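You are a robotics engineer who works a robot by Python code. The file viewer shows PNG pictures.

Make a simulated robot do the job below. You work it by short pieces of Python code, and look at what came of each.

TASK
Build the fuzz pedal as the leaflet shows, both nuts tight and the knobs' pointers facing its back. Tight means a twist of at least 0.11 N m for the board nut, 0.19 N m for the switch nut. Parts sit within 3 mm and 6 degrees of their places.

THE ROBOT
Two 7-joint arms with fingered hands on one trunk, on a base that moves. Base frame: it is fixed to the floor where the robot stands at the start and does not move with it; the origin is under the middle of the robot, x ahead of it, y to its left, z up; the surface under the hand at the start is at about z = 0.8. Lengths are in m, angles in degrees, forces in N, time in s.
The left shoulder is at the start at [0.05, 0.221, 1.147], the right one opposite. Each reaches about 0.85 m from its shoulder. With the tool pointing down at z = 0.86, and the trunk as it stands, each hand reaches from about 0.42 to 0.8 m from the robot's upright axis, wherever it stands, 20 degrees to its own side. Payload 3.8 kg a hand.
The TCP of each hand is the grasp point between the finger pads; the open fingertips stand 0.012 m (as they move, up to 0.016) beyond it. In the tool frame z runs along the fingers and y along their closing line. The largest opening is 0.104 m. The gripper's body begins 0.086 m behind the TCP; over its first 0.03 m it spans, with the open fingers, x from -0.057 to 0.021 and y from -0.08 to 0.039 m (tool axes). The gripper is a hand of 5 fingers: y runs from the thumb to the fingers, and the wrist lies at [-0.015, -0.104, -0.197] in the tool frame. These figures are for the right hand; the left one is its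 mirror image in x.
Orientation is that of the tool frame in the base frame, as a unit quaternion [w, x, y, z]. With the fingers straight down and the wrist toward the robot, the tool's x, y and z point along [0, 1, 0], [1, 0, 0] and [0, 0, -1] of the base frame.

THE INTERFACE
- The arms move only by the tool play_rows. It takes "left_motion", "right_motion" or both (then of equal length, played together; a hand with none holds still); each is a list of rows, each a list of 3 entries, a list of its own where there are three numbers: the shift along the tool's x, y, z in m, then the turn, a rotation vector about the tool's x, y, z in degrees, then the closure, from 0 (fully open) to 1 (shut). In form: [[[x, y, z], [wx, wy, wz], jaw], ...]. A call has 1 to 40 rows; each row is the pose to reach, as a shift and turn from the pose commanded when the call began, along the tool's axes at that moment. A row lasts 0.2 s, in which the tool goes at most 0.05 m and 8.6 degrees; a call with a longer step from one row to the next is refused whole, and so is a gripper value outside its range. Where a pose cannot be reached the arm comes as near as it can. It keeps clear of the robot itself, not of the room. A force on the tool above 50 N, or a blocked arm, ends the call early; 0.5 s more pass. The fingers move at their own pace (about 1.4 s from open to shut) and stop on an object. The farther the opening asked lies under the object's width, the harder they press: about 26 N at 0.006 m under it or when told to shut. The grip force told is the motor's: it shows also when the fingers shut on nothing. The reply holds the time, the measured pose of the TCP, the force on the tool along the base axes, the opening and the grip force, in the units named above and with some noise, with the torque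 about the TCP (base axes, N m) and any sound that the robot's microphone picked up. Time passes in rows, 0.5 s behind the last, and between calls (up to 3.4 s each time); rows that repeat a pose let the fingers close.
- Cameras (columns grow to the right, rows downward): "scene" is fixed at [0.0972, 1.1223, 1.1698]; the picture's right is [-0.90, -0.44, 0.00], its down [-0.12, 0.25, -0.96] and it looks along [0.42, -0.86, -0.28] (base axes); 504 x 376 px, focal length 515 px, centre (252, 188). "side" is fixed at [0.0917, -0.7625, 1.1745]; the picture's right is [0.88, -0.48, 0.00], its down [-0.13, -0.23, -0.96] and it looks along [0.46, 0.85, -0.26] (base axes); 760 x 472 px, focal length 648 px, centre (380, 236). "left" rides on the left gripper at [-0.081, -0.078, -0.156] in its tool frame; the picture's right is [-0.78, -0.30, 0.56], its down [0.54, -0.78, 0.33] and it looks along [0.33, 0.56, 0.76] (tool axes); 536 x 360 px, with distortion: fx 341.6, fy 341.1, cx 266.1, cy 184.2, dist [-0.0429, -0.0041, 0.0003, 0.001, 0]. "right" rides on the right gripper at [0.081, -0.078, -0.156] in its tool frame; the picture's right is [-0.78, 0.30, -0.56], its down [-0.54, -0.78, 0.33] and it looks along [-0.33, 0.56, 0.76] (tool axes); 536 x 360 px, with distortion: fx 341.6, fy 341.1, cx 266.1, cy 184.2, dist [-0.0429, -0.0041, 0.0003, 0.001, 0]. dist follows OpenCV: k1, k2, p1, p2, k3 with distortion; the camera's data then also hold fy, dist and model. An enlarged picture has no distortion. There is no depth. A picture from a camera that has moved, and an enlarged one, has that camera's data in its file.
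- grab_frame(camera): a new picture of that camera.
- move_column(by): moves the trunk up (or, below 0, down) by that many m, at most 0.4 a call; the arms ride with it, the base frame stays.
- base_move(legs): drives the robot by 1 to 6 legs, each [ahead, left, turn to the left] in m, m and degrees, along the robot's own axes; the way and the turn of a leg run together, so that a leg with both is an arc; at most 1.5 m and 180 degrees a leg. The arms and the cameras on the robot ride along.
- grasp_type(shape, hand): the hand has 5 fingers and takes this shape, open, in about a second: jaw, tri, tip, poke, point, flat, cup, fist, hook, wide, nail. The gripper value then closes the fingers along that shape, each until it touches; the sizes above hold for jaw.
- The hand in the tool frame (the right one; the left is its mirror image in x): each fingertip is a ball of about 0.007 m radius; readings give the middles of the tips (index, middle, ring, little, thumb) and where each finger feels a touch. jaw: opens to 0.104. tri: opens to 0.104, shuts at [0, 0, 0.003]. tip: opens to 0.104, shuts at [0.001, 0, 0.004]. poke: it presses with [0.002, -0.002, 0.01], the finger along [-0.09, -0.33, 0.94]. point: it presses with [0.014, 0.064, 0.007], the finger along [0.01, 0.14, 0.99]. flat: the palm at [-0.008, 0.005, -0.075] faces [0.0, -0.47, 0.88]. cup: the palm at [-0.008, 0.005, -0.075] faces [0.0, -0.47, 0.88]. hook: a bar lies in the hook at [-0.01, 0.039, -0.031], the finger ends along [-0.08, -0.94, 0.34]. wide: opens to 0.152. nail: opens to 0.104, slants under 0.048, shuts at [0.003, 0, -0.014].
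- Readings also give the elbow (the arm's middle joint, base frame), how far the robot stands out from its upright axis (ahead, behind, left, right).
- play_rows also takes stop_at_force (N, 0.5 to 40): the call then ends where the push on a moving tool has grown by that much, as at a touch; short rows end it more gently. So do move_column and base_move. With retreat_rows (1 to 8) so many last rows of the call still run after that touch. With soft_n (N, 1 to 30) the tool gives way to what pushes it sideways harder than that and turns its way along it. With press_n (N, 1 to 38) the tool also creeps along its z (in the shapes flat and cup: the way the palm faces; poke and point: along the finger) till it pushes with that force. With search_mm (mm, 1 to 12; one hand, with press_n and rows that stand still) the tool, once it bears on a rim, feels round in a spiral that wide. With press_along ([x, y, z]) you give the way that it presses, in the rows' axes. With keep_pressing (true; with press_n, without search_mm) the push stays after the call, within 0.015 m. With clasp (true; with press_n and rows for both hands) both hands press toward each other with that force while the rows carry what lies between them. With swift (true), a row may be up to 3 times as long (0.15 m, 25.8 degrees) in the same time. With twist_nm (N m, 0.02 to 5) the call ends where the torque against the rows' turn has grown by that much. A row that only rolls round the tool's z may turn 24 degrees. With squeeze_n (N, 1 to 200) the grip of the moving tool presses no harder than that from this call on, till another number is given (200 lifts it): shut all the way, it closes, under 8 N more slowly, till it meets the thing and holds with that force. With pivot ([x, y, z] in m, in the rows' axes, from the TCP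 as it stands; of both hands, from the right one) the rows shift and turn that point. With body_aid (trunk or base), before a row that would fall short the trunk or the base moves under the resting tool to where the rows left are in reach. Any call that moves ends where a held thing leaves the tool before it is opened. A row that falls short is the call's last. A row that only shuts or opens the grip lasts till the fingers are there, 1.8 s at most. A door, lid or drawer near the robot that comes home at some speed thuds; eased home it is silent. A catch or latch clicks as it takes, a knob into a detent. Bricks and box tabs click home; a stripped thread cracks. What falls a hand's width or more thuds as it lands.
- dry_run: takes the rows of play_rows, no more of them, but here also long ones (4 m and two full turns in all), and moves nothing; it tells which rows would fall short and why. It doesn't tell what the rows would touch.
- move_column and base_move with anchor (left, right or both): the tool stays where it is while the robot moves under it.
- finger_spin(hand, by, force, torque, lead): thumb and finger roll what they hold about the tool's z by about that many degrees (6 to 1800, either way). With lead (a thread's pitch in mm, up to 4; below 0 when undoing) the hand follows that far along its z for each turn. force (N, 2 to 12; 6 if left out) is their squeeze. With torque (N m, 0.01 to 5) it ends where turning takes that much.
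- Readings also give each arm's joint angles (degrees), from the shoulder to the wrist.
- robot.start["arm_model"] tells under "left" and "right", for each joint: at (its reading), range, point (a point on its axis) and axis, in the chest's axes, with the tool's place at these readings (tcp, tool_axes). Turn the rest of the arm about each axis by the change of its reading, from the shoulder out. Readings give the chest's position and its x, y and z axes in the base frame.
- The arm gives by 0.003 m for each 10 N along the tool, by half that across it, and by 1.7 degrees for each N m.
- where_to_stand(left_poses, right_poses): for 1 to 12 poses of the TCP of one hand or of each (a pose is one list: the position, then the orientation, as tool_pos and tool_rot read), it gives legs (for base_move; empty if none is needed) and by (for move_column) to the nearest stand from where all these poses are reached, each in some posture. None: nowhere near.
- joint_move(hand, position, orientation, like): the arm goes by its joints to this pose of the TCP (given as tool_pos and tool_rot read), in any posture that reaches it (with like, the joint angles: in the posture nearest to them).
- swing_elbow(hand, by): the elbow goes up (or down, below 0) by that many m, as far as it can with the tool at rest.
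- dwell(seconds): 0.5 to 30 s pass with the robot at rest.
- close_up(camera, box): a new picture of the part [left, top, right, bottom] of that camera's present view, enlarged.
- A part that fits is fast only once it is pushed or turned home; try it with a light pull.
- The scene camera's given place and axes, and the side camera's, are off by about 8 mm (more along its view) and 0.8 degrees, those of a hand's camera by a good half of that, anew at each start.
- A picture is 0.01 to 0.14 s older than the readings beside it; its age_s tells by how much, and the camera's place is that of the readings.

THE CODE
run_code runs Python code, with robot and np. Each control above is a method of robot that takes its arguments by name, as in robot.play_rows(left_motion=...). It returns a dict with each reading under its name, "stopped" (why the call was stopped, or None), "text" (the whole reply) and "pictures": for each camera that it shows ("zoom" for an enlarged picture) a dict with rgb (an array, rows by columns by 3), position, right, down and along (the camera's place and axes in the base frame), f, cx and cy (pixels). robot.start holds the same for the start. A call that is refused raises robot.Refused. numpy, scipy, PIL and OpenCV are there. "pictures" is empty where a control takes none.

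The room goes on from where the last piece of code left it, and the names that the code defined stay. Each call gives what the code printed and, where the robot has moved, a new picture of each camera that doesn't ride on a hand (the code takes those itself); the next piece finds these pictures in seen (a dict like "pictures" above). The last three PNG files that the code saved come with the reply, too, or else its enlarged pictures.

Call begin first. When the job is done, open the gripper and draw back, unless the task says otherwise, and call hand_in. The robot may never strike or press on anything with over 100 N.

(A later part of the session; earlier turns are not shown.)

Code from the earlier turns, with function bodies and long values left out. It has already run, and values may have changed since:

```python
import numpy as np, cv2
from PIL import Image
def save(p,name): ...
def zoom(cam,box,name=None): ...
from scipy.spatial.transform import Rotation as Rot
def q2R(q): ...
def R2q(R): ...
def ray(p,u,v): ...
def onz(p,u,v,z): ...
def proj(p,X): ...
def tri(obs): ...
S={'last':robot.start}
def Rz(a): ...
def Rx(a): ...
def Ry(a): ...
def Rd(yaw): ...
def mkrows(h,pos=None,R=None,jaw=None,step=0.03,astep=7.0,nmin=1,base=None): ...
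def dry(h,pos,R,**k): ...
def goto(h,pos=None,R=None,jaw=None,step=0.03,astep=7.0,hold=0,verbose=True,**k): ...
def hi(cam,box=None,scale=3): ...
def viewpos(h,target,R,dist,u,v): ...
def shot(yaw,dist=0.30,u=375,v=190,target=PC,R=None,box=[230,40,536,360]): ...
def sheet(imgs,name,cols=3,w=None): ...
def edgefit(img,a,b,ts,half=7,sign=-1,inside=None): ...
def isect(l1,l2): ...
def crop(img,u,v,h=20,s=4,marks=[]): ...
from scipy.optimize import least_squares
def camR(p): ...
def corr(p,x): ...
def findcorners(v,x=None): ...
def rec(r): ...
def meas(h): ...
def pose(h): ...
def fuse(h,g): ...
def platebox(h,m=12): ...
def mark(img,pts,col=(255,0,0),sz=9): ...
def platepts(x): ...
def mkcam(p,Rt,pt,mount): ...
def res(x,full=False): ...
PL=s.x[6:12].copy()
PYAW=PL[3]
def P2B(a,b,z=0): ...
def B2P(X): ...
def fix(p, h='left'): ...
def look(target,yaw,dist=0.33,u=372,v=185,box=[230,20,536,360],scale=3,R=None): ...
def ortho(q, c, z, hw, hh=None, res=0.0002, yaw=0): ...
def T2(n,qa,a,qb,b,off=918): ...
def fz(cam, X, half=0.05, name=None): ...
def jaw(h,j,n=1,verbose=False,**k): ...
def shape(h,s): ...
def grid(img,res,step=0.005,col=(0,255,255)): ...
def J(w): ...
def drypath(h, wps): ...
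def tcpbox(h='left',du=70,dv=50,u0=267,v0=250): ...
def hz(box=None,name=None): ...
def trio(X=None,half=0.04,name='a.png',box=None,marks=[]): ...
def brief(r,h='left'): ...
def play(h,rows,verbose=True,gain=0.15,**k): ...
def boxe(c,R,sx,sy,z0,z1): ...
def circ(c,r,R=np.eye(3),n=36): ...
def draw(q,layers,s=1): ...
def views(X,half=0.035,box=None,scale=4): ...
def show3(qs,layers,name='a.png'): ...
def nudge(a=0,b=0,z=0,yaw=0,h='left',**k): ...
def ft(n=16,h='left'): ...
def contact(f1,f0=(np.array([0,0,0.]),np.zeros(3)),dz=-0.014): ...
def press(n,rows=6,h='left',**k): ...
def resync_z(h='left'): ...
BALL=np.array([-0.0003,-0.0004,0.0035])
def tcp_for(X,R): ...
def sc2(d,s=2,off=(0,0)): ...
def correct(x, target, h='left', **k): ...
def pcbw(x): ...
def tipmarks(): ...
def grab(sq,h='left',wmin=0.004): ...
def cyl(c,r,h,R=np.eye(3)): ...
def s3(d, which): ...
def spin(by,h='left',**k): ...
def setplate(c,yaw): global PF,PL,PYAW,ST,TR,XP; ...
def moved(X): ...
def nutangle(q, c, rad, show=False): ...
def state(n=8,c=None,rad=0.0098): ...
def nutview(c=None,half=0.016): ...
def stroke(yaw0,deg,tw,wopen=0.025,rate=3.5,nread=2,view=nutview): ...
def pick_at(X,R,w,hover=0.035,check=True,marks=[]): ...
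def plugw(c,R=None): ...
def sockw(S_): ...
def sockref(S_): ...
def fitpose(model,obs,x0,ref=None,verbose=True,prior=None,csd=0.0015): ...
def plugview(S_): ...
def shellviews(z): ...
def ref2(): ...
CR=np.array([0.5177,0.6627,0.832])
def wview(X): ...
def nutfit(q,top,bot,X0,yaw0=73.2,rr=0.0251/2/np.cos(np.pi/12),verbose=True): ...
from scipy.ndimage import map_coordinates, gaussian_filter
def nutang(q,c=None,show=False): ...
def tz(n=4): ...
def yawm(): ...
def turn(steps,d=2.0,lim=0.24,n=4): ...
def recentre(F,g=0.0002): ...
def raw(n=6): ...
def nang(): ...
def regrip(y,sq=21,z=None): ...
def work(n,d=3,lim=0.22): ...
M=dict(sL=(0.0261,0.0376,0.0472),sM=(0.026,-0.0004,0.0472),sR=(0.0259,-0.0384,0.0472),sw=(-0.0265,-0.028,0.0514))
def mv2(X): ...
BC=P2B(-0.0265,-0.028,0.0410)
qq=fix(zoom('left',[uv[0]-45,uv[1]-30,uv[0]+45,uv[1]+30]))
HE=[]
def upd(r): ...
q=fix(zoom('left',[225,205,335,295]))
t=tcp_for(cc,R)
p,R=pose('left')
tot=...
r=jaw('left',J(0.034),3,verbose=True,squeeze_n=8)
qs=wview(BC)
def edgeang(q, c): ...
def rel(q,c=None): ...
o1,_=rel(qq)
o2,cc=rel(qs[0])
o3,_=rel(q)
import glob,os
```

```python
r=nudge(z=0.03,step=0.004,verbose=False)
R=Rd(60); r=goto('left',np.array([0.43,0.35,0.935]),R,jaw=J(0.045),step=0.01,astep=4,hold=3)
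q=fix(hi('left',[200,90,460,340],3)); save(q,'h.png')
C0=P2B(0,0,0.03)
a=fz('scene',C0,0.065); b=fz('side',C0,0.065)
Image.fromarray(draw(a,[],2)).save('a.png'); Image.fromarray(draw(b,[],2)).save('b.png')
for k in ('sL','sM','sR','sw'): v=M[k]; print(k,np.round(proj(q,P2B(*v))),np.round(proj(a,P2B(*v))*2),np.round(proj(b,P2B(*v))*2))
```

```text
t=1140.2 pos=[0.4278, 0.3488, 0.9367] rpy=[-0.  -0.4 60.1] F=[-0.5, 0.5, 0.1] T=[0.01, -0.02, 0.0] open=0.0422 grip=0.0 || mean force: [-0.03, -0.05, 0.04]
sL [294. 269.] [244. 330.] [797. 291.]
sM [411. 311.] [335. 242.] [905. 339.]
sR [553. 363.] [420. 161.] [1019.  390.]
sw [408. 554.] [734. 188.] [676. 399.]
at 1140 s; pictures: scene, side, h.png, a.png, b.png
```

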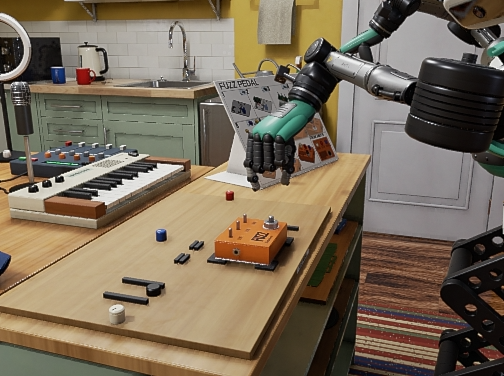

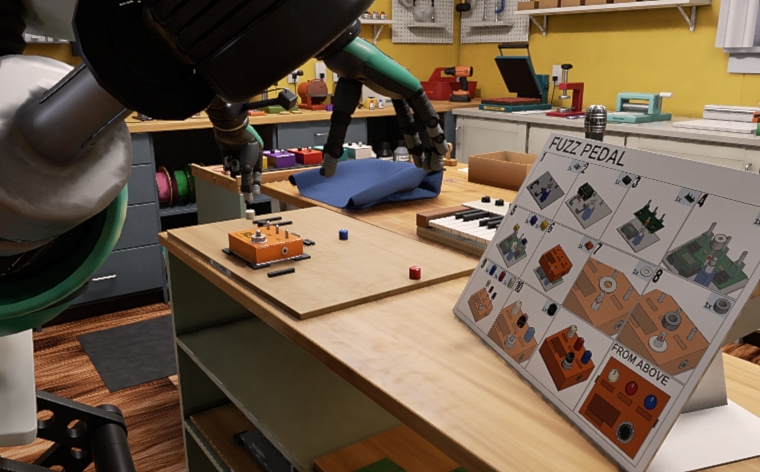

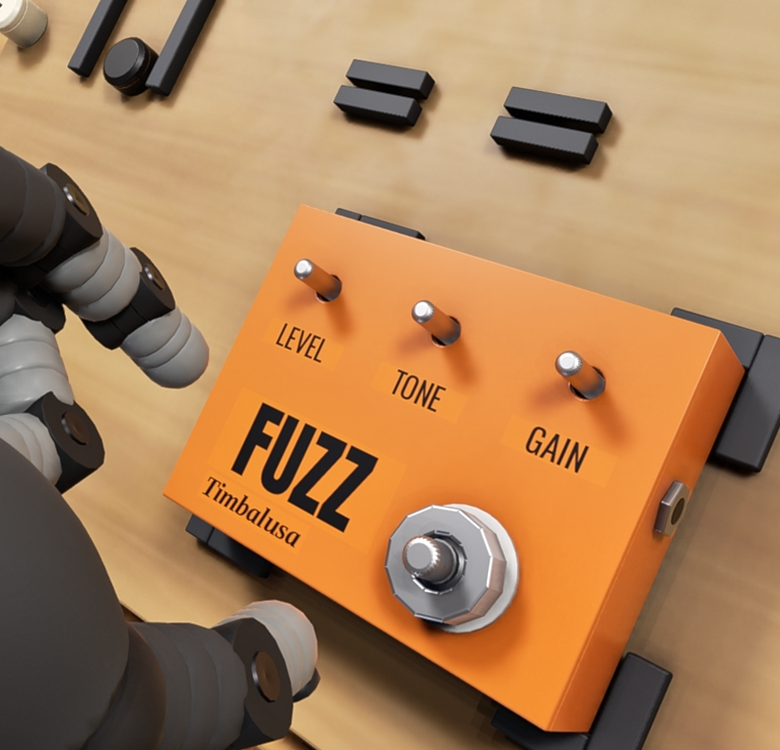

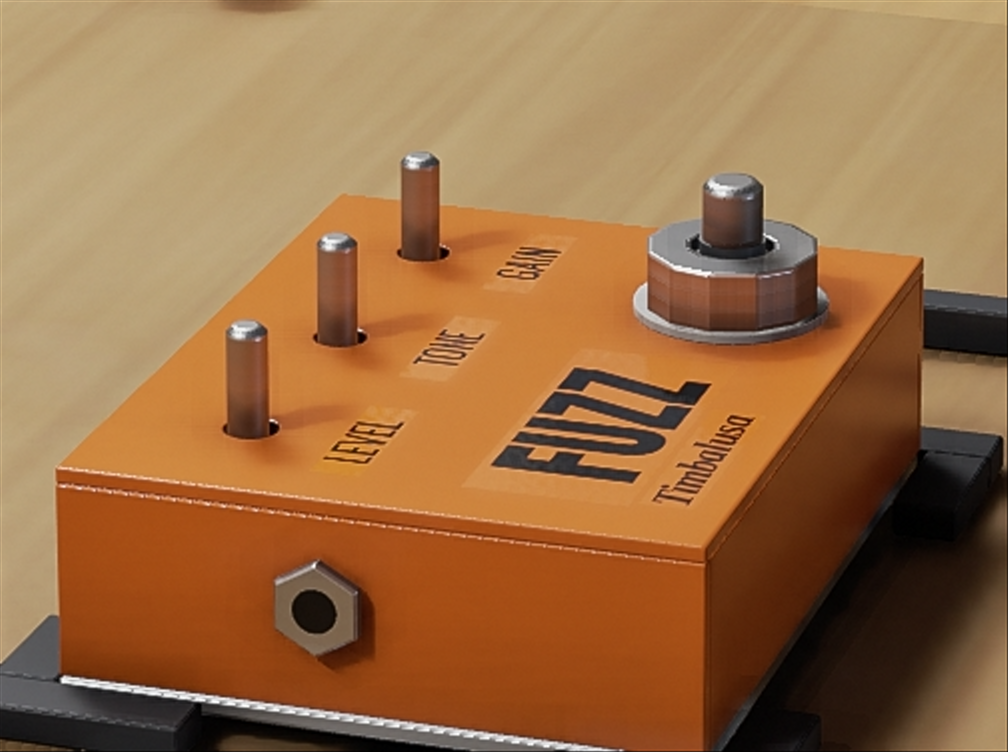

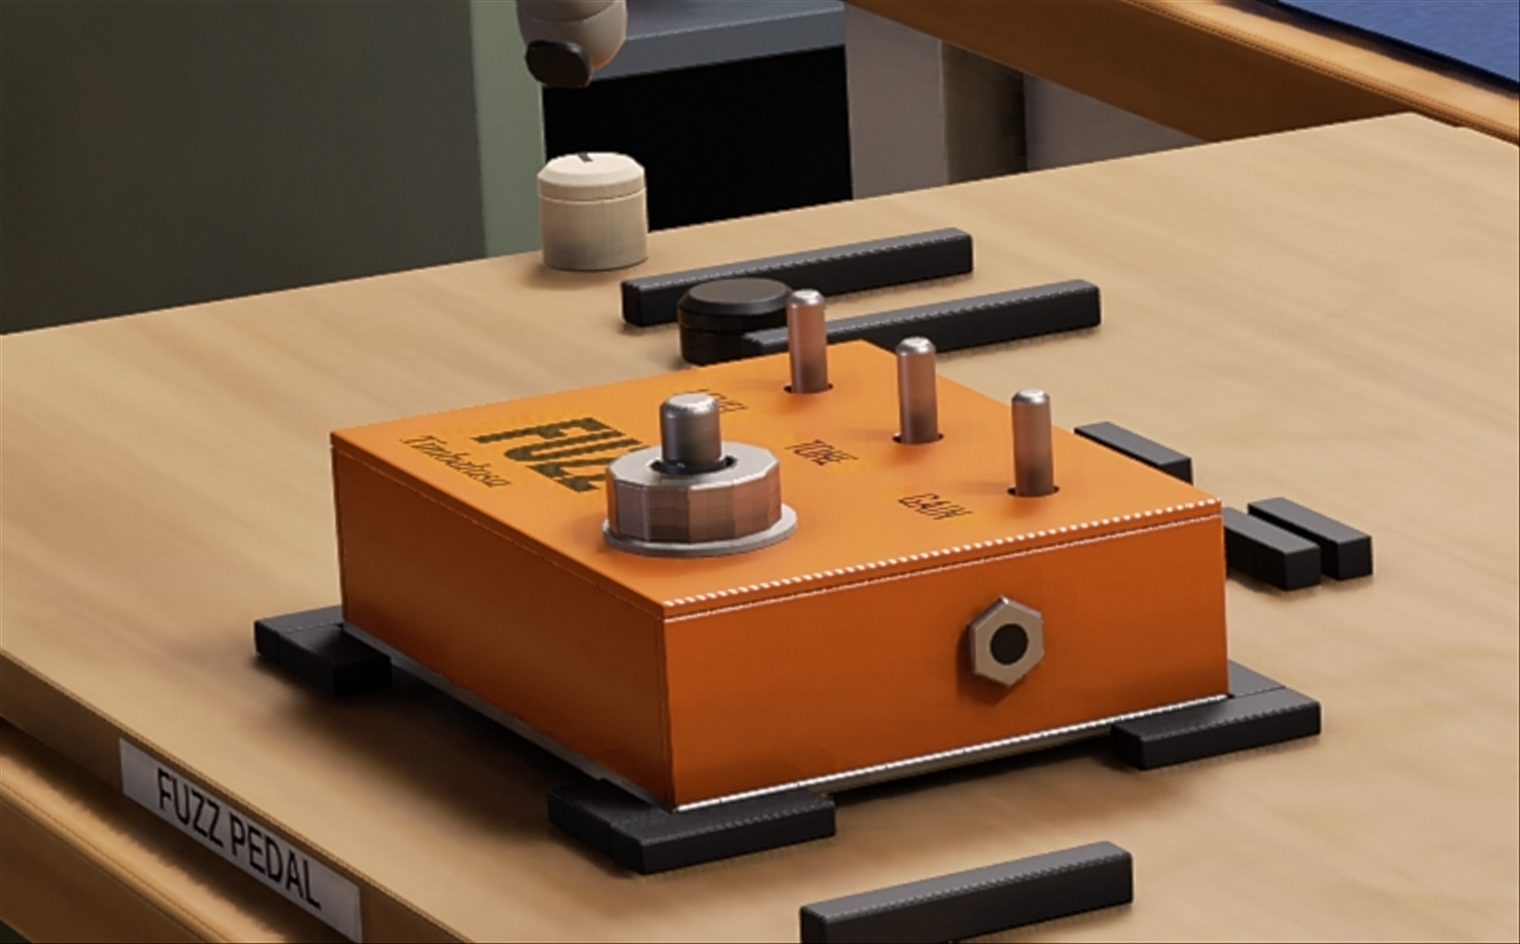

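```python
oh=dict(sL=(302,267),sM=(421,310),sR=(566,361),sw=(420,553))
os_=sc2(dict(sL=(246,327),sM=(337,240),sR=(420,158),sw=(733,182)))
od=sc2(dict(sL=(805,294),sM=(915,342),sR=(1030,393),sw=(689,400)))
x=fitpose(M,[(q,oh,{},1.0),(a,os_,{},0.7),(b,od,{},0.7)],np.zeros(6),prior=[1,1,1,100,100,100])
print([np.round(B2P(onz(q,*uv,0.8189+0.0327))*1000,1) for uv in [(301,205),(721,330),(551,731),(163,494)]])
cn=P2B(x[0],x[1],0); setplate(cn,PYAW+x[5]); print(PL,PYAW)
STP=P2B(-0.0265,-0.028,0.0432); BC=P2B(-0.0265,-0.028,0.0410); SW=P2B(-0.0265,-0.028,0.0514)
CR2=mv2(np.r_[CR[:2],0.832]); print(CR2)
lf=hi('side',[455,255,740,465],4); save(lf,'b.png')
R=Rd(85); r=goto('left',tcp_for(CR2+[0,0,0.07],R),R,step=0.025,astep=4,hold=3)
q=fix(zoom('left',[270,170,390,250])) 
uv=proj(fix(hi('left',[0,0,536,360],1)),CR2); print(uv)
q=fix(zoom('left',[uv[0]-45,uv[1]-30,uv[0]+45,uv[1]+30]))
Image.fromarray(grid(ortho(q,CR2,0.832,0.02,0.02,0.00007,0),0.00007)).save('c.png')
```

```text
pos mm [ 0.4  -2.39  0.16] rot [0.09 0.55 0.3 ] sd [0.94 1.24 0.94] [0.17 0.21 0.12] cam [-0.3  0.2 -0.4  0.1  0.   0.3  0.2 -0.2  0.1] rms 0.28 max 0.6
[array([47.1, 56.3, 32.7]), array([ 47.7, -63.9,  32.7]), array([-46.3, -64.9,  32.7]), array([-46.7,  56.2,  32.7])]
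[0.4538 0.3687 0.8189 7.9665 0.094  0.1205] 7.966474611823796
[0.5123 0.6559 0.832 ]
t=1144.1 pos=[0.5113, 0.6543, 0.905] rpy=[ 0.1  0.  84.7] F=[-1.0, 0.2, -0.1] T=[-0.01, -0.02, -0.02] open=0.0422 grip=0.1 || mean force: [0.08, 0.12, 0.02]
[328.5253 268.3363]
at 1144 s; pictures: scene, side, b.png, c.png
```

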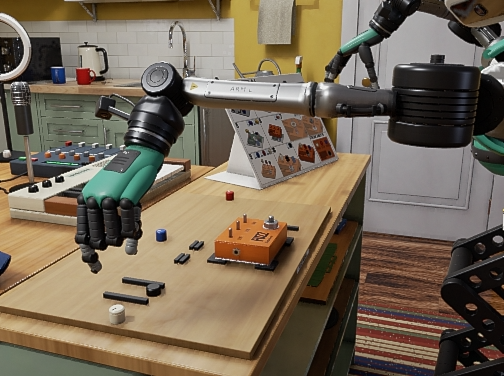

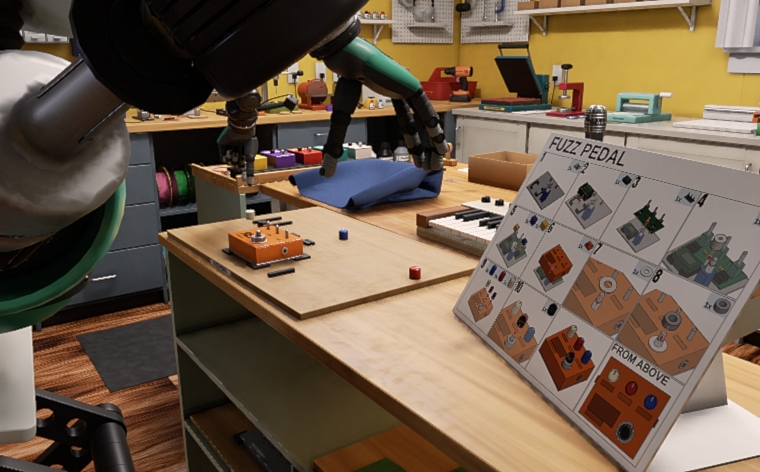

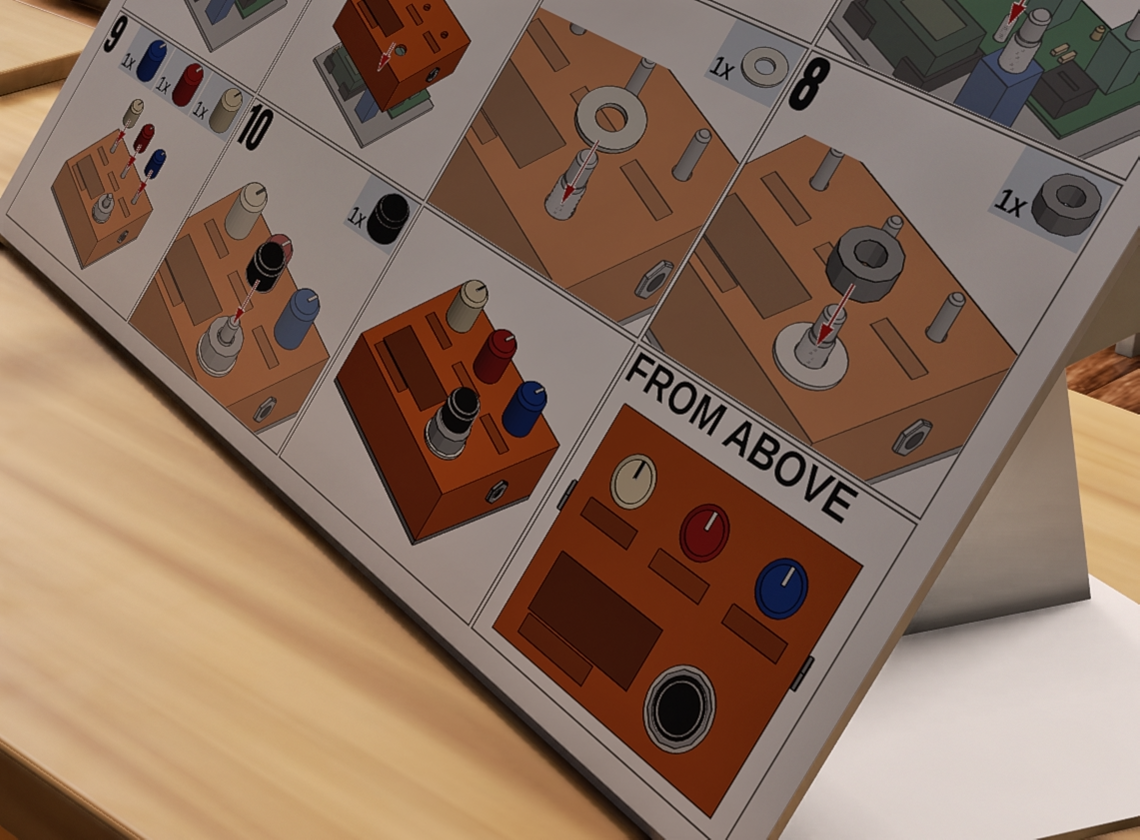

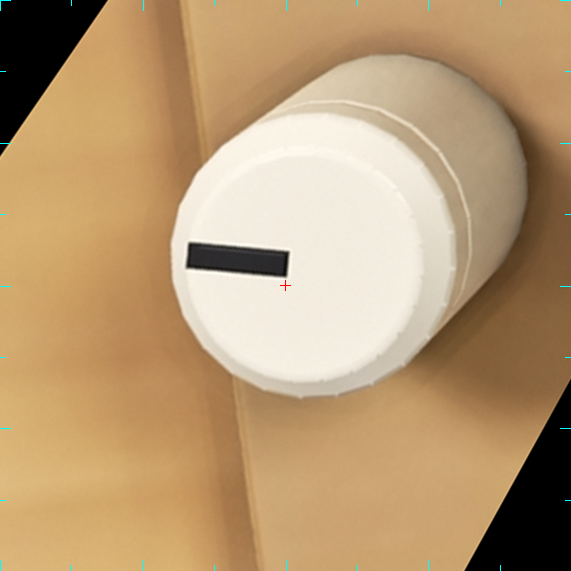

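```python
K=CR2+[0.00137,-0.00126,0]; R=Rd(84.9); X=np.r_[K[:2],0.8138+0.0105]
goto('left',tcp_for(X+[0,0,0.03],R),R,jaw=J(0.032),step=0.012,hold=1,verbose=False)
r=goto('left',tcp_for(X,R),step=0.003,stop_at_force=2,hold=2)
def knobview(c,name='c.png',half=0.026):
    q=fix(zoom('left',[205,185,345,290])); Image.fromarray(grid(ortho(q,c,c[2],half,half,0.0001,0),0.0001)).save(name); return q
print(pose('left')[0]+pose('left')[1]@BALL, r['left_fingertips'])
qs=wview(X); knobview(K);
```

```text
t=1148.3 pos=[0.5142, 0.6539, 0.8292] rpy=[ 0.1  0.  84.7] F=[-0.1, 0.0, -0.9] T=[-0.04, 0.04, 0.01] open=0.0328 grip=0.1 || mean force: [0.52, 0.01, -0.08]
[0.5138 0.6544 0.8245] [[-0.0007, 0.0214, 0.004], [0.0088, -0.0042, -0.0467], [0.0249, -0.0071, -0.0549], [0.0361, -0.0083, -0.0608], [0.0002, -0.0242, 0.0036]]
at 1148 s; pictures: scene, side, h.png, a.png, c.png
```

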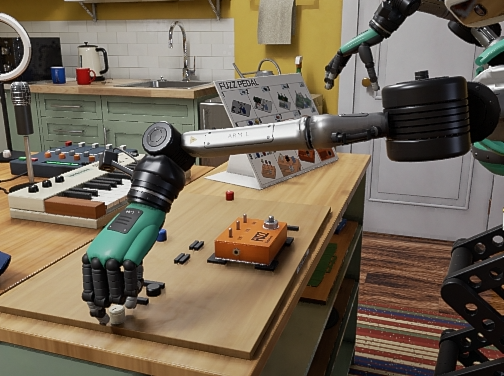

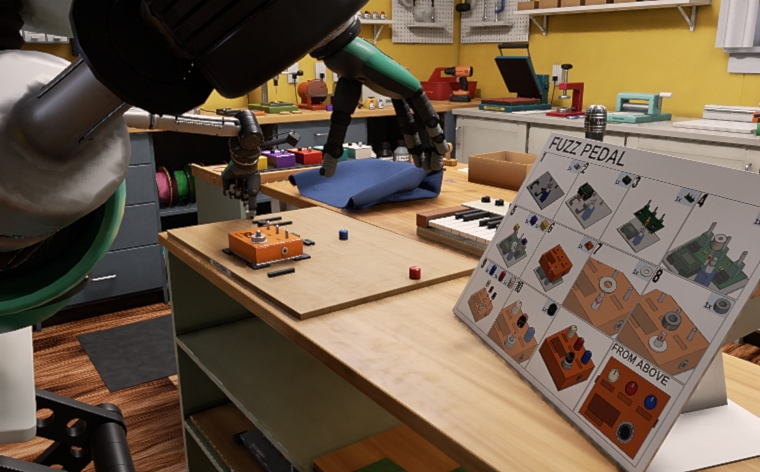

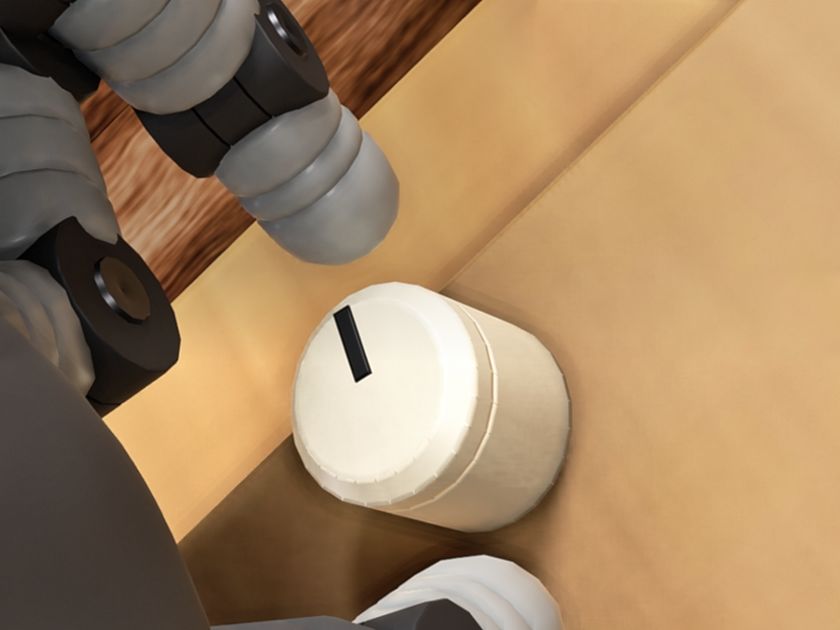

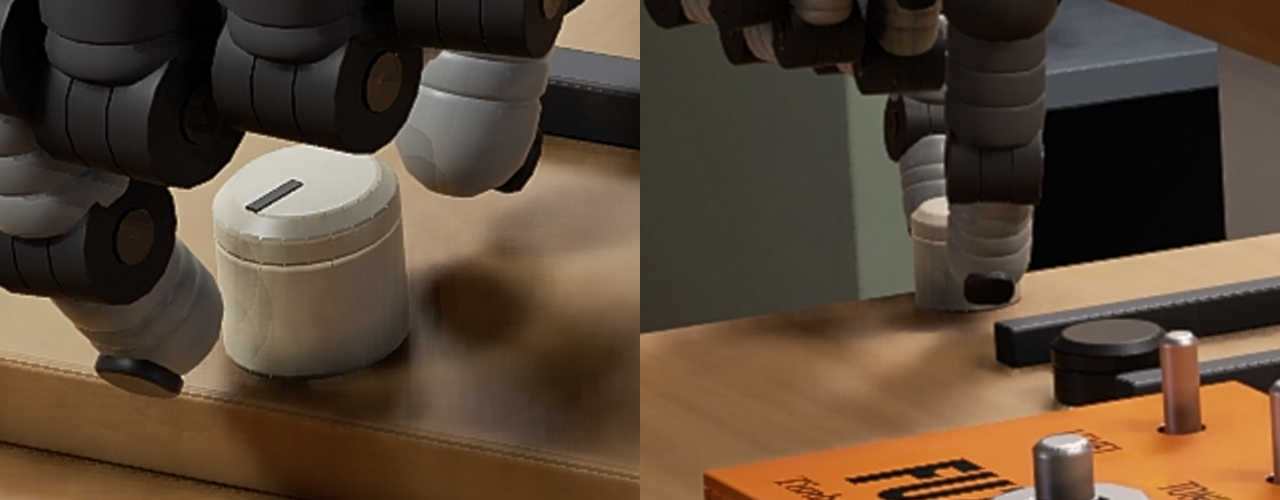

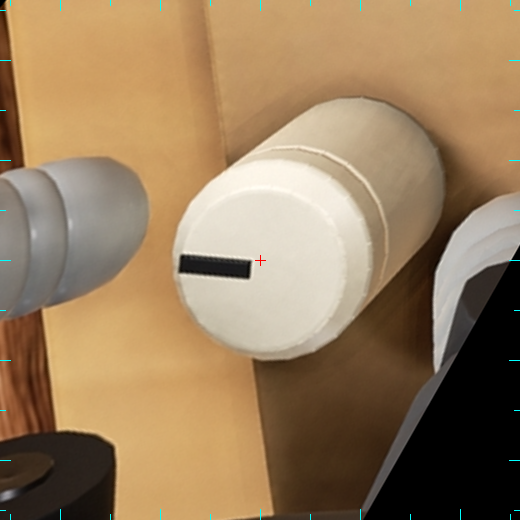

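```python
def ray(q,uv):
    d=q['along']+q['right']*(uv[0]-q['cx'])/q['f']+q['down']*(uv[1]-q['cy'])/q['f']; return d/np.linalg.norm(d)
def radres(q,uv,c,Rk,h,r):
    n=Rk[:,2]; c0=c+n*h; d=ray(q,uv); t=((c0-q['position'])@n)/(d@n); P=q['position']+t*d
    return np.linalg.norm(P-c0)-r
q=qs[0]
pk=dict(bot=[(568,400),(571,430),(560,470),(535,507),(505,526),(475,531),(562,378),(545,345)],
 gro=[(485,338),(496,375),(496,408),(487,440),(468,472),(443,497),(415,511)],
 cha=[(370,288),(400,282),(440,295),(468,330),(479,375),(472,425),(445,470),(405,498),(360,505),(320,485),(298,445),(293,400)],
 top=[(335,313),(312,352),(299,400),(312,455),(355,483),(400,472),(432,432),(445,380),(430,330),(395,301)])
def f(x):
    c=x[:3]; I=np.eye(3); r=0.01015
    return np.array([radres(q,u,c,I,0,r) for u in pk['bot']]+[radres(q,u,c,I,x[3],r) for u in pk['gro']]+[radres(q,u,c,I,x[4],r) for u in pk['cha']]+[radres(q,u,c,I,x[5],x[6]) for u in pk['top']])*1000
s=least_squares(f,[K[0],K[1],0.8138,0.014,0.017,0.019,0.008],x_scale=0.001); print(np.round(s.x,4),s.fun.std())
p,R=pose('left'); print('bottom in tool',R.T@(s.x[:3]-p))
c=s.x[:3]; L=circ(c,0.01015)+circ(c+[0,0,s.x[3]],0.01015)+circ(c+[0,0,s.x[4]],0.01015)+circ(c+[0,0,s.x[5]],s.x[6])
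Image.fromarray(draw(q,[(L,(0,255,0))],1)).save('h.png')
sheet([draw(qs[1],[(L,(0,255,0))],2)[126:626,184:824],draw(qs[2],[(L,(0,255,0))],2)[222:722,440:1080]],'a.png',2)
```

```text
[0.5127 0.6544 0.8129 0.0134 0.0166 0.0186 0.0081] 0.15248119929439627
bottom in tool [ 0.0008 -0.0005  0.0151]
at 1148 s; pictures: h.png, a.png
```

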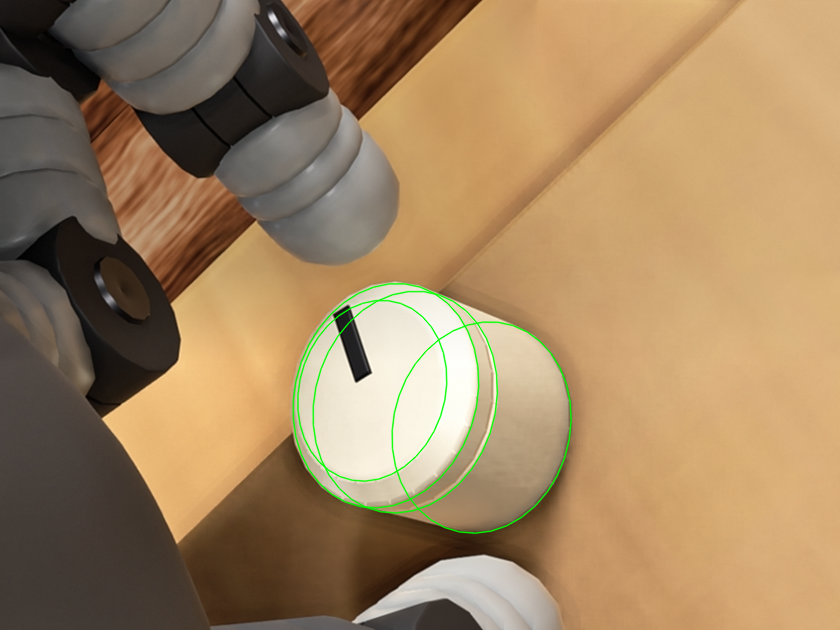

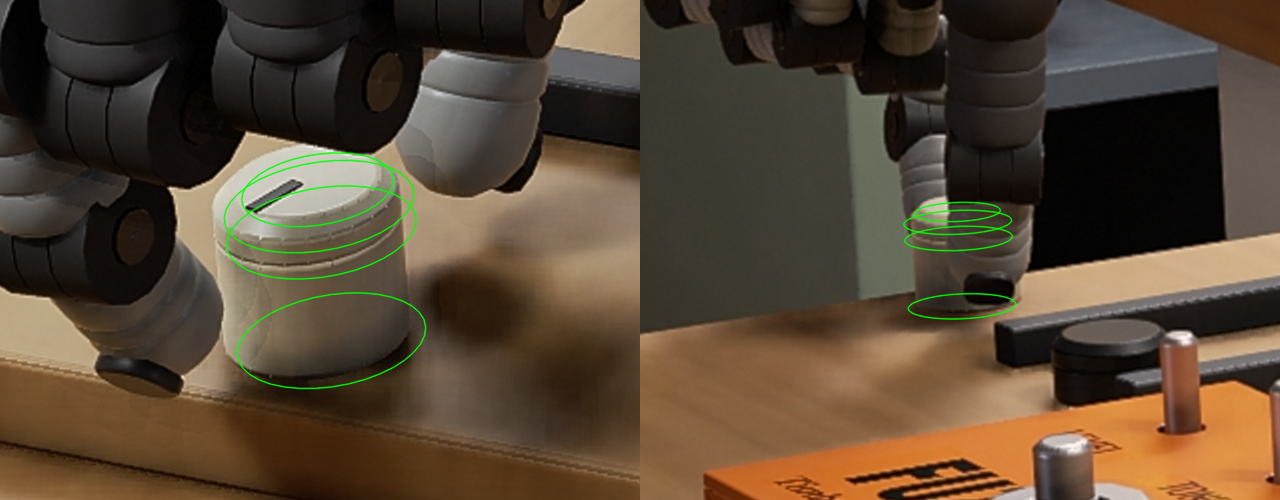

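```python
nudge(z=-0.001,step=0.001,hold=1,verbose=False)
r=jaw('left',J(0.010),5,verbose=True,squeeze_n=5); print(r['left_fingertips'][0],r['left_fingertips'][4])
if r['left_opening']>0.015 and not r['stopped']:
    r=nudge(z=0.012,step=0.003,hold=1)
    r=jaw('left',J(0.010),2,verbose=True,squeeze_n=7)
p,R=pose('left'); qs=wview(p+R@[0,0,0.005])
```

```text
t=1150.6 pos=[0.5155, 0.6548, 0.8278] rpy=[ 0.1  0.  84.7] F=[0.0, -0.3, 0.1] T=[0.01, 0.01, 0.01] open=0.0195 grip=4.6 || mean force: [0.04, -0.1, 0.06] | touch: [[-0.0002, 0.0093, 0.0027], -, -, -, [0.0003, -0.0096, 0.0021]]
[-0.0011, 0.0147, 0.0049] [-0.0002, -0.0157, 0.0017]
t=1151.9 pos=[0.5153, 0.6546, 0.8392] rpy=[ 0.   0.  84.7] F=[0.5, 0.2, -0.9] T=[-0.01, 0.01, -0.02] open=0.0195 grip=5.0 || touch: [[-0.0002, 0.0105, 0.0034], -, -, -, [-0.0006, -0.0095, 0.002]]
t=1152.5 pos=[0.5155, 0.6546, 0.8391] rpy=[ 0.   0.  84.7] F=[0.5, 0.8, -0.6] T=[-0.02, -0.01, 0.01] open=0.0166 grip=7.1 || mean force: [-0.36, -0.04, -0.28] | touch: [[0.0013, 0.0101, 0.0038], -, -, -, [-0.0004, -0.0102, 0.003]]
at 1153 s; pictures: scene, side, h.png, a.png
```

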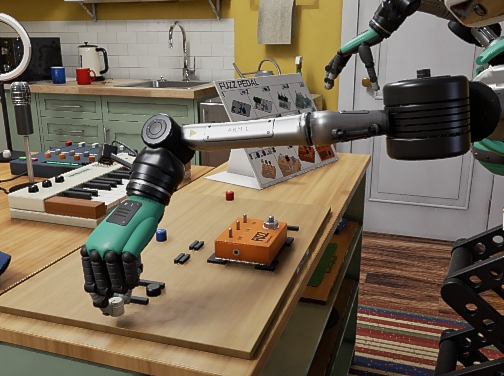

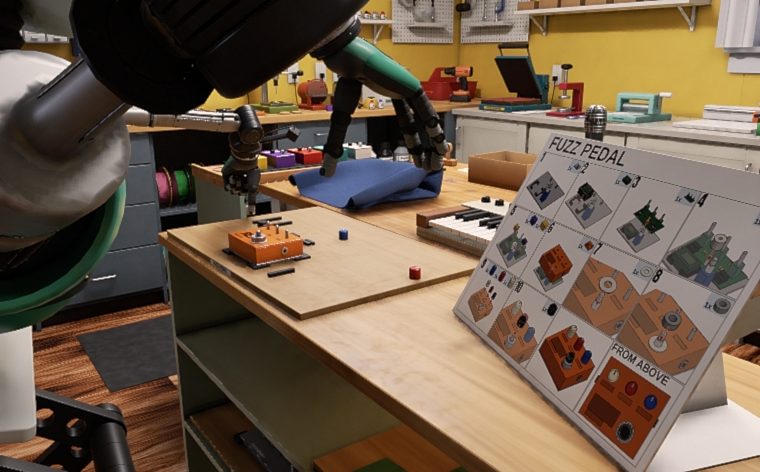

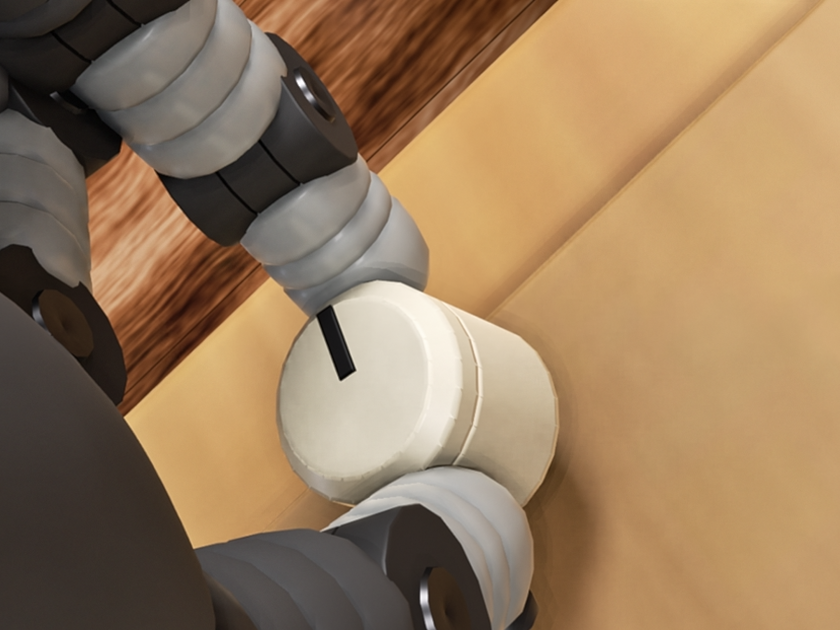

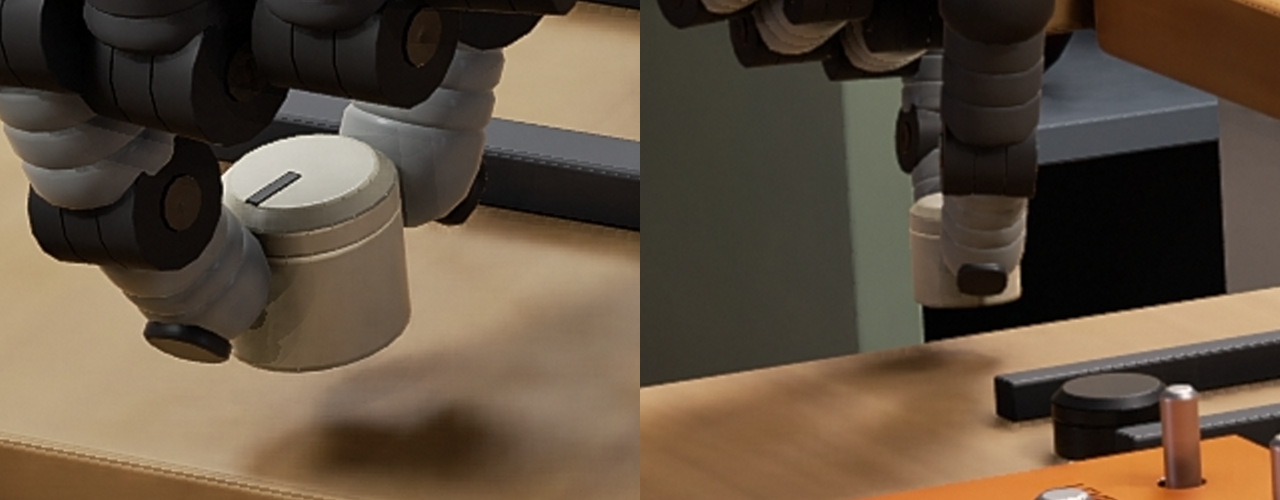

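```python
KT=np.array([0.0003,-0.0003,0.0141])  # knob bottom centre in the tool frame
def sh(n): return P2B(*M[n])
R=Rd(PYAW); tgt=sh('sL')+[0,0,0.004]-R@KT
p,Rc=pose('left')
print(drypath('left',[(np.r_[p[:2],0.91],Rc),(np.r_[tgt[:2],0.91],R),(tgt,R)]))
r=goto('left',np.r_[p[:2],0.91],step=0.012,verbose=False)
r=goto('left',np.r_[tgt[:2],0.91],R,step=0.012,astep=3.5,hold=2)
r=goto('left',tgt,R,step=0.004,hold=3,stop_at_force=2)
def kview(X):
    qs=(fix(hi('left',[215,185,355,305],6)),fz('scene',X,0.03),fz('side',X,0.03))
    save(qs[0],'h.png'); sheet([draw(qs[1],[],2)[126:626,184:824],draw(qs[2],[],2)[222:722,440:1080]],'a.png',2); return qs
qs=kview(sh('sL')+[0,0,0.003])
```

```text
every row is in reach
t=1159.0 pos=[0.4759, 0.4093, 0.9095] rpy=[ 0.1 -0.1  8. ] F=[-0.6, 0.3, -0.5] T=[0.0, 0.02, 0.02] open=0.017 grip=2.6 || mean force: [0.23, -0.53, -0.16] | touch: [[0.0016, 0.0105, 0.0037], -, -, -, [-0.0001, -0.0096, 0.0037]]
t=1161.8 pos=[0.4754, 0.4099, 0.8848] rpy=[ 0.1 -0.1  8.1] F=[0.7, -0.2, -0.3] T=[0.01, -0.02, -0.02] open=0.017 grip=2.7 || mean force: [-0.01, 0.23, 0.05] | touch: [[0.001, 0.0095, 0.0042], -, -, -, [0.0003, -0.0096, 0.0034]]
at 1162 s; pictures: scene, side, h.png, a.png
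```

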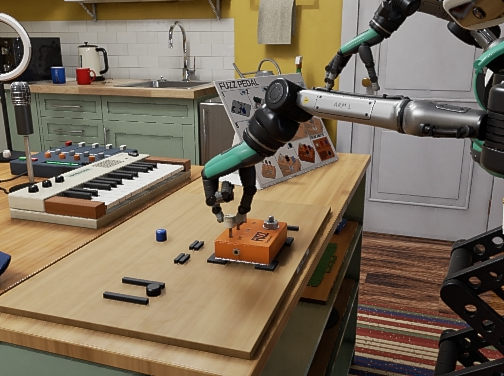

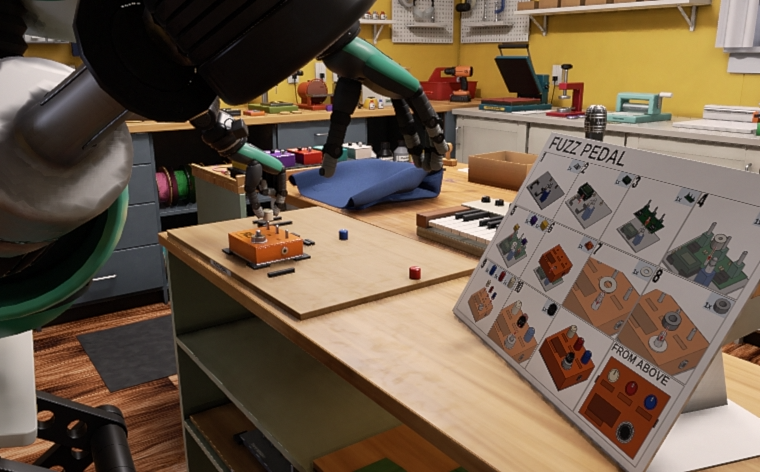

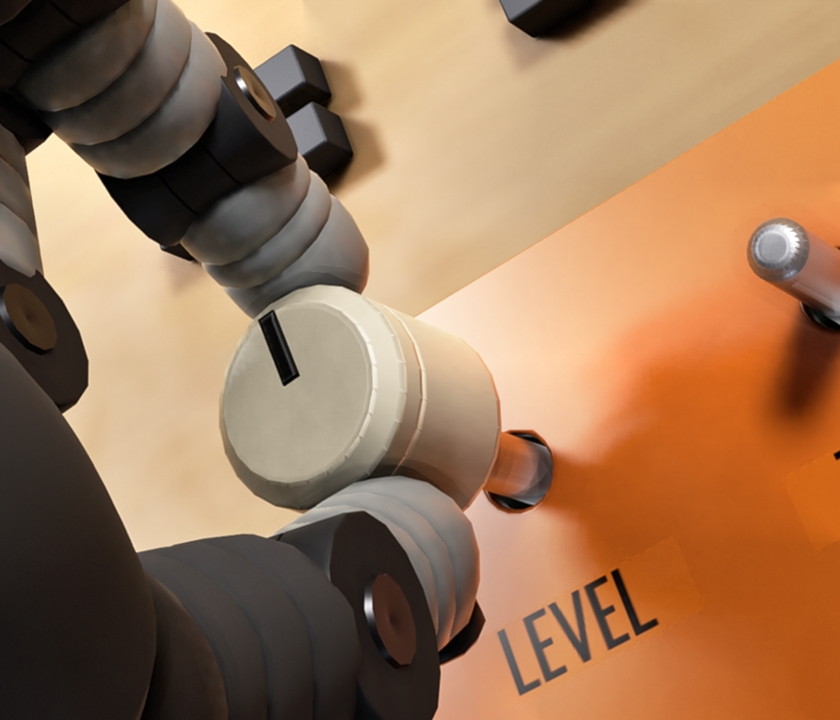

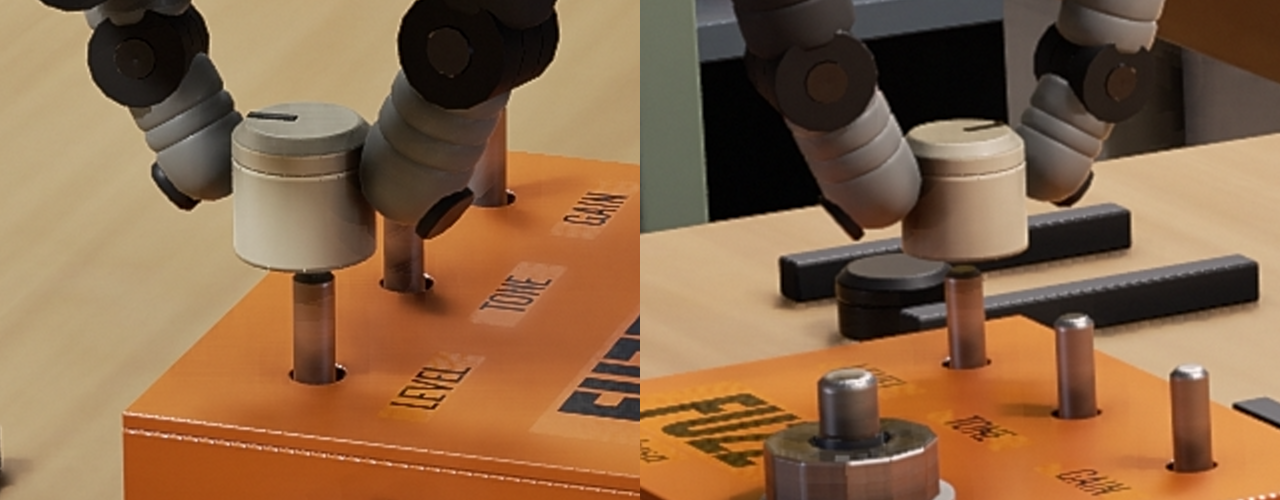

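```python
KD=dict(bot=(0,0.01015),gro=(0.0134,0.01015),cha=(0.0166,0.01015),top=(0.0186,0.0081))
def silres(q,uv,c,n,r):
    d=ray(q,uv); w=np.cross(d,n); w/=np.linalg.norm(w); return abs((c-q['position'])@w)-r
def knobfit(qs,pk,ptr,sil,shaft,S0,dims=KD,rs=0.003):
    # sil: {1:[(uL,uR,v),..],2:[..]} sheet px of the part's sides; shaft the same for the shaft
    off={1:np.array((184,126)),2:np.array((440-640,222))}
    rk=dims['bot'][1]
    def f(x):
        c=x[:3]; Rk=Rot.from_rotvec([x[3],x[4],0],degrees=True).as_matrix(); o=[]
        q=dict(qs[0]); q['position']=q['position']+x[5:8]; o+=list(x[5:8]/0.001)
        for k,L in pk.items(): o+=[radres(q,u,c,Rk,*dims[k])/0.00015 for u in L]
        for i in (1,2):
            q=dict(qs[i]); q['position']=q['position']+q['right']*x[7+i]; o.append(x[7+i]/0.002)
            for D,cc,n in((sil,c,Rk[:,2]),(shaft,S0,np.array([0,0,1.]))):
                for uL,uR,v in D.get(i,[]): o.append(silres(q,(np.array([(uL+uR)/2,v])+off[i])/2,cc,n,0)/0.00012)
        return np.array(o)
    s=least_squares(f,np.r_[S0+[0.0005,0.0005,0.004],0,0,0,0,0,0.0003,0.0003],x_scale=[.001]*3+[1,1]+[.001]*5)
    x=s.x; Rk=Rot.from_rotvec([x[3],x[4],0],degrees=True).as_matrix(); q=dict(qs[0]); q['position']=q['position']+x[5:8]
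    yaw=None
    if ptr:
        def hit(uv):
            n=Rk[:,2]; c0=x[:3]+n*dims['top'][0]; d=ray(q,uv); return q['position']+d*((c0-q['position'])@n)/(d@n)
        P=[hit(u) for u in ptr]; d=Rk.T@(P[0]+P[1]-P[2]-P[3]); yaw=np.degrees(np.arctan2(d[1],d[0]))
    print('bottom - shaft top mm',np.round((x[:3]-S0)*1000,2),'tilt',np.round(x[3:5],2),'pointer',yaw,'cam',np.round(x[5:]*1000,1),'rms',round(s.fun.std(),2))
    return x[:3],Rk,yaw
pk=dict(bot=[(490,373),(499,405),(499,438),(488,475),(470,505)],gro=[(400,320),(417,350),(425,385),(425,418),(415,448),(400,468)],
 cha=[(310,287),(335,286),(365,298),(390,330),(404,375),(401,420),(385,458),(290,507),(255,495),(230,462),(219,420),(225,375)],
 top=[(372,395),(366,345),(345,312),(365,435),(340,468),(300,485),(262,477)])
ptr=[(258,317),(274,309),(299,376),(284,386)]
c,Rk,yaw=knobfit(qs,pk,ptr,{1:[(233,377,243),(232,366,133)],2:[(902,1028,243),(906,1024,145)]},{1:[(293,335,290),(294,336,365)],2:[(946,984,285),(949,987,355)]},sh('sL'))
L=sum([circ(c+Rk[:,2]*h,r_,Rk) for h,r_ in KD.values()],[]); L2=cyl(sh('sL')-[0,0,0.0145],0.003,0.0145)
Image.fromarray(draw(qs[0],[(L,(0,255,0)),(L2,(0,255,255))],1)).save('h.png')
print('back edge',[np.round(B2P(onz(qs[0],*uv,0.8189+0.0327))*1000,1) for uv in [(420,313),(839,60)]])
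```

```text
bottom - shaft top mm [0.83 0.95 4.03] tilt [0.26 0.87] pointer 11.02315724260075 cam [ 0.4 -0.5 -0.   0.2 -0.4] rms 1.08
Traceback (most recent call last):
  File "code159", line 33, in <module>
    print('back edge',[np.round(B2P(onz(qs[0],*uv,0.8189+0.0327))*1000,1) for uv in [(420,313),(839,60)]])
                                    ~~~^^^^^^^^^^^^^^^^^^^^^^^^^
  File "code5", line 15, in onz
    o,d=ray(p,u,v); return o+d*(z-o[2])/d[2]
        ~~~^^^^^^^
TypeError: ray() takes 2 positional arguments but 3 were given
at 1162 s; pictures: h.png
```

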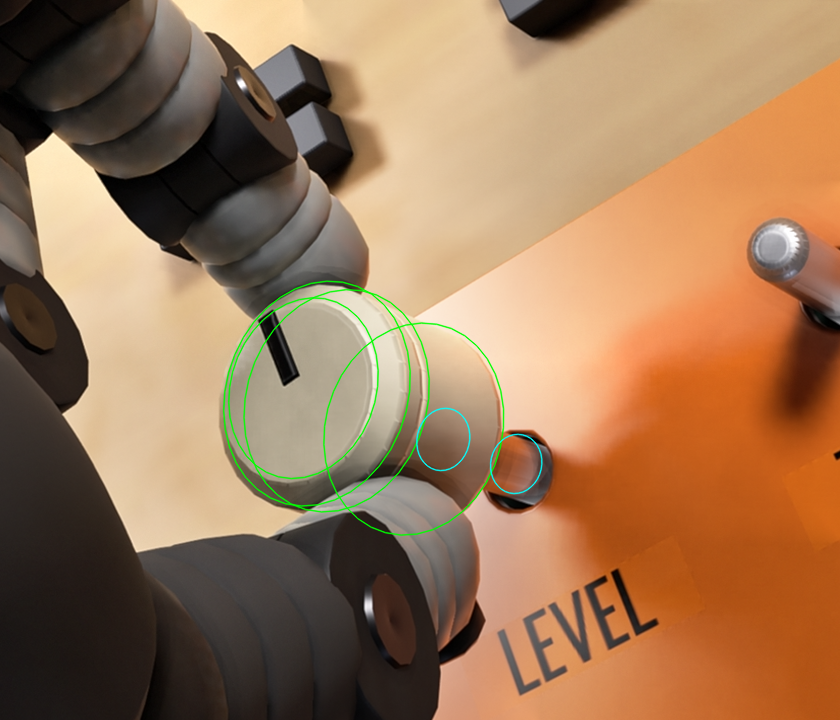

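```python
_ray1=ray
def ray(q,u,v=None):
    if v is None: return _ray1(q,u)
    return np.array(q['position']),_ray1(q,(u,v))
def edgeyaw(q,a,b):
    A=onz(q,*a,0.8189+0.0327); B=onz(q,*b,0.8189+0.0327); d=A-B; return (np.degrees(np.arctan2(d[1],d[0]))+45)%90-45
print('pedal yaw in this picture',edgeyaw(qs[0],(420,313),(839,60)))
def ptryaw(q,ctop,dark=True,name=None):
    res=0.00004; img=ortho(q,ctop,ctop[2],0.011,0.011,res,0); n=img.shape[0]; yy,xx=np.mgrid[:n,:n]-n/2
    g=img.astype(float).min(2) if not dark else img.astype(float).mean(2); rr=np.hypot(xx,yy)*res
    med=np.median(g[rr<0.006]); ext=np.percentile(g[rr<0.0075],2 if dark else 98)
    m=((g<(med+ext)/2) if dark else (g>(med+ext)/2))&(rr<0.0078)
    from scipy.ndimage import label,binary_opening
    lab,k=label(binary_opening(m,iterations=2)); m=lab==(1+np.argmax([(lab==i+1).sum() for i in range(k)]))
    P=np.c_[-yy[m],-xx[m]]*res; mu=P.mean(0); d=np.linalg.svd(P-mu,full_matrices=False)[2][0]; d*=np.sign(d@mu)
    t=(P-mu)@d; keep=(t>t.min()+0.0006)&(t<t.max()-0.0009); nrm=np.array([-d[1],d[0]]); sl=np.polyfit(t[keep],((P-mu)@nrm)[keep],1)[0]
    yaw=np.degrees(np.arctan2(d[1],d[0])+np.arctan(sl)); o=img.copy(); o[m]=o[m]//2+np.array([0,127,0],np.uint8)
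    if name: Image.fromarray(grid(o,res)).save(name)
    return yaw
print('pointer',ptryaw(qs[0],c+Rk[:,2]*0.0186))
def align(c,Rk,yaw,S0,dz,pyaw=None):
    pyaw=PYAW if pyaw is None else pyaw
    D=Rz(pyaw-yaw)@Rk.T; p,R=pose('left')
    return goto('left',S0+[0,0,dz]+D@(p-c),D@R,step=0.001,astep=1,hold=2,gain=0,stop_at_force=2)
r=align(c+[-0.0001,0.0002,0],Rot.from_rotvec([0.1,1.4,0],degrees=True).as_matrix(),10.5,sh('sL'),0.0015)
qs=kview(sh('sL')+[0,0,0.003])
```

```text
pedal yaw in this picture 7.572629782907285
pointer 11.291284930276886
t=1163.0 pos=[0.4727, 0.4082, 0.8823] rpy=[-0.4 -1.6  5.5] F=[0.6, -0.3, -0.9] T=[-0.01, -0.02, -0.02] open=0.017 grip=3.1 || mean force: [-0.03, 0.08, 0.16] | touch: [[0.0004, 0.0096, 0.004], -, -, -, [0.0, -0.0104, 0.0028]]
at 1163 s; pictures: scene, side, h.png, a.png
```

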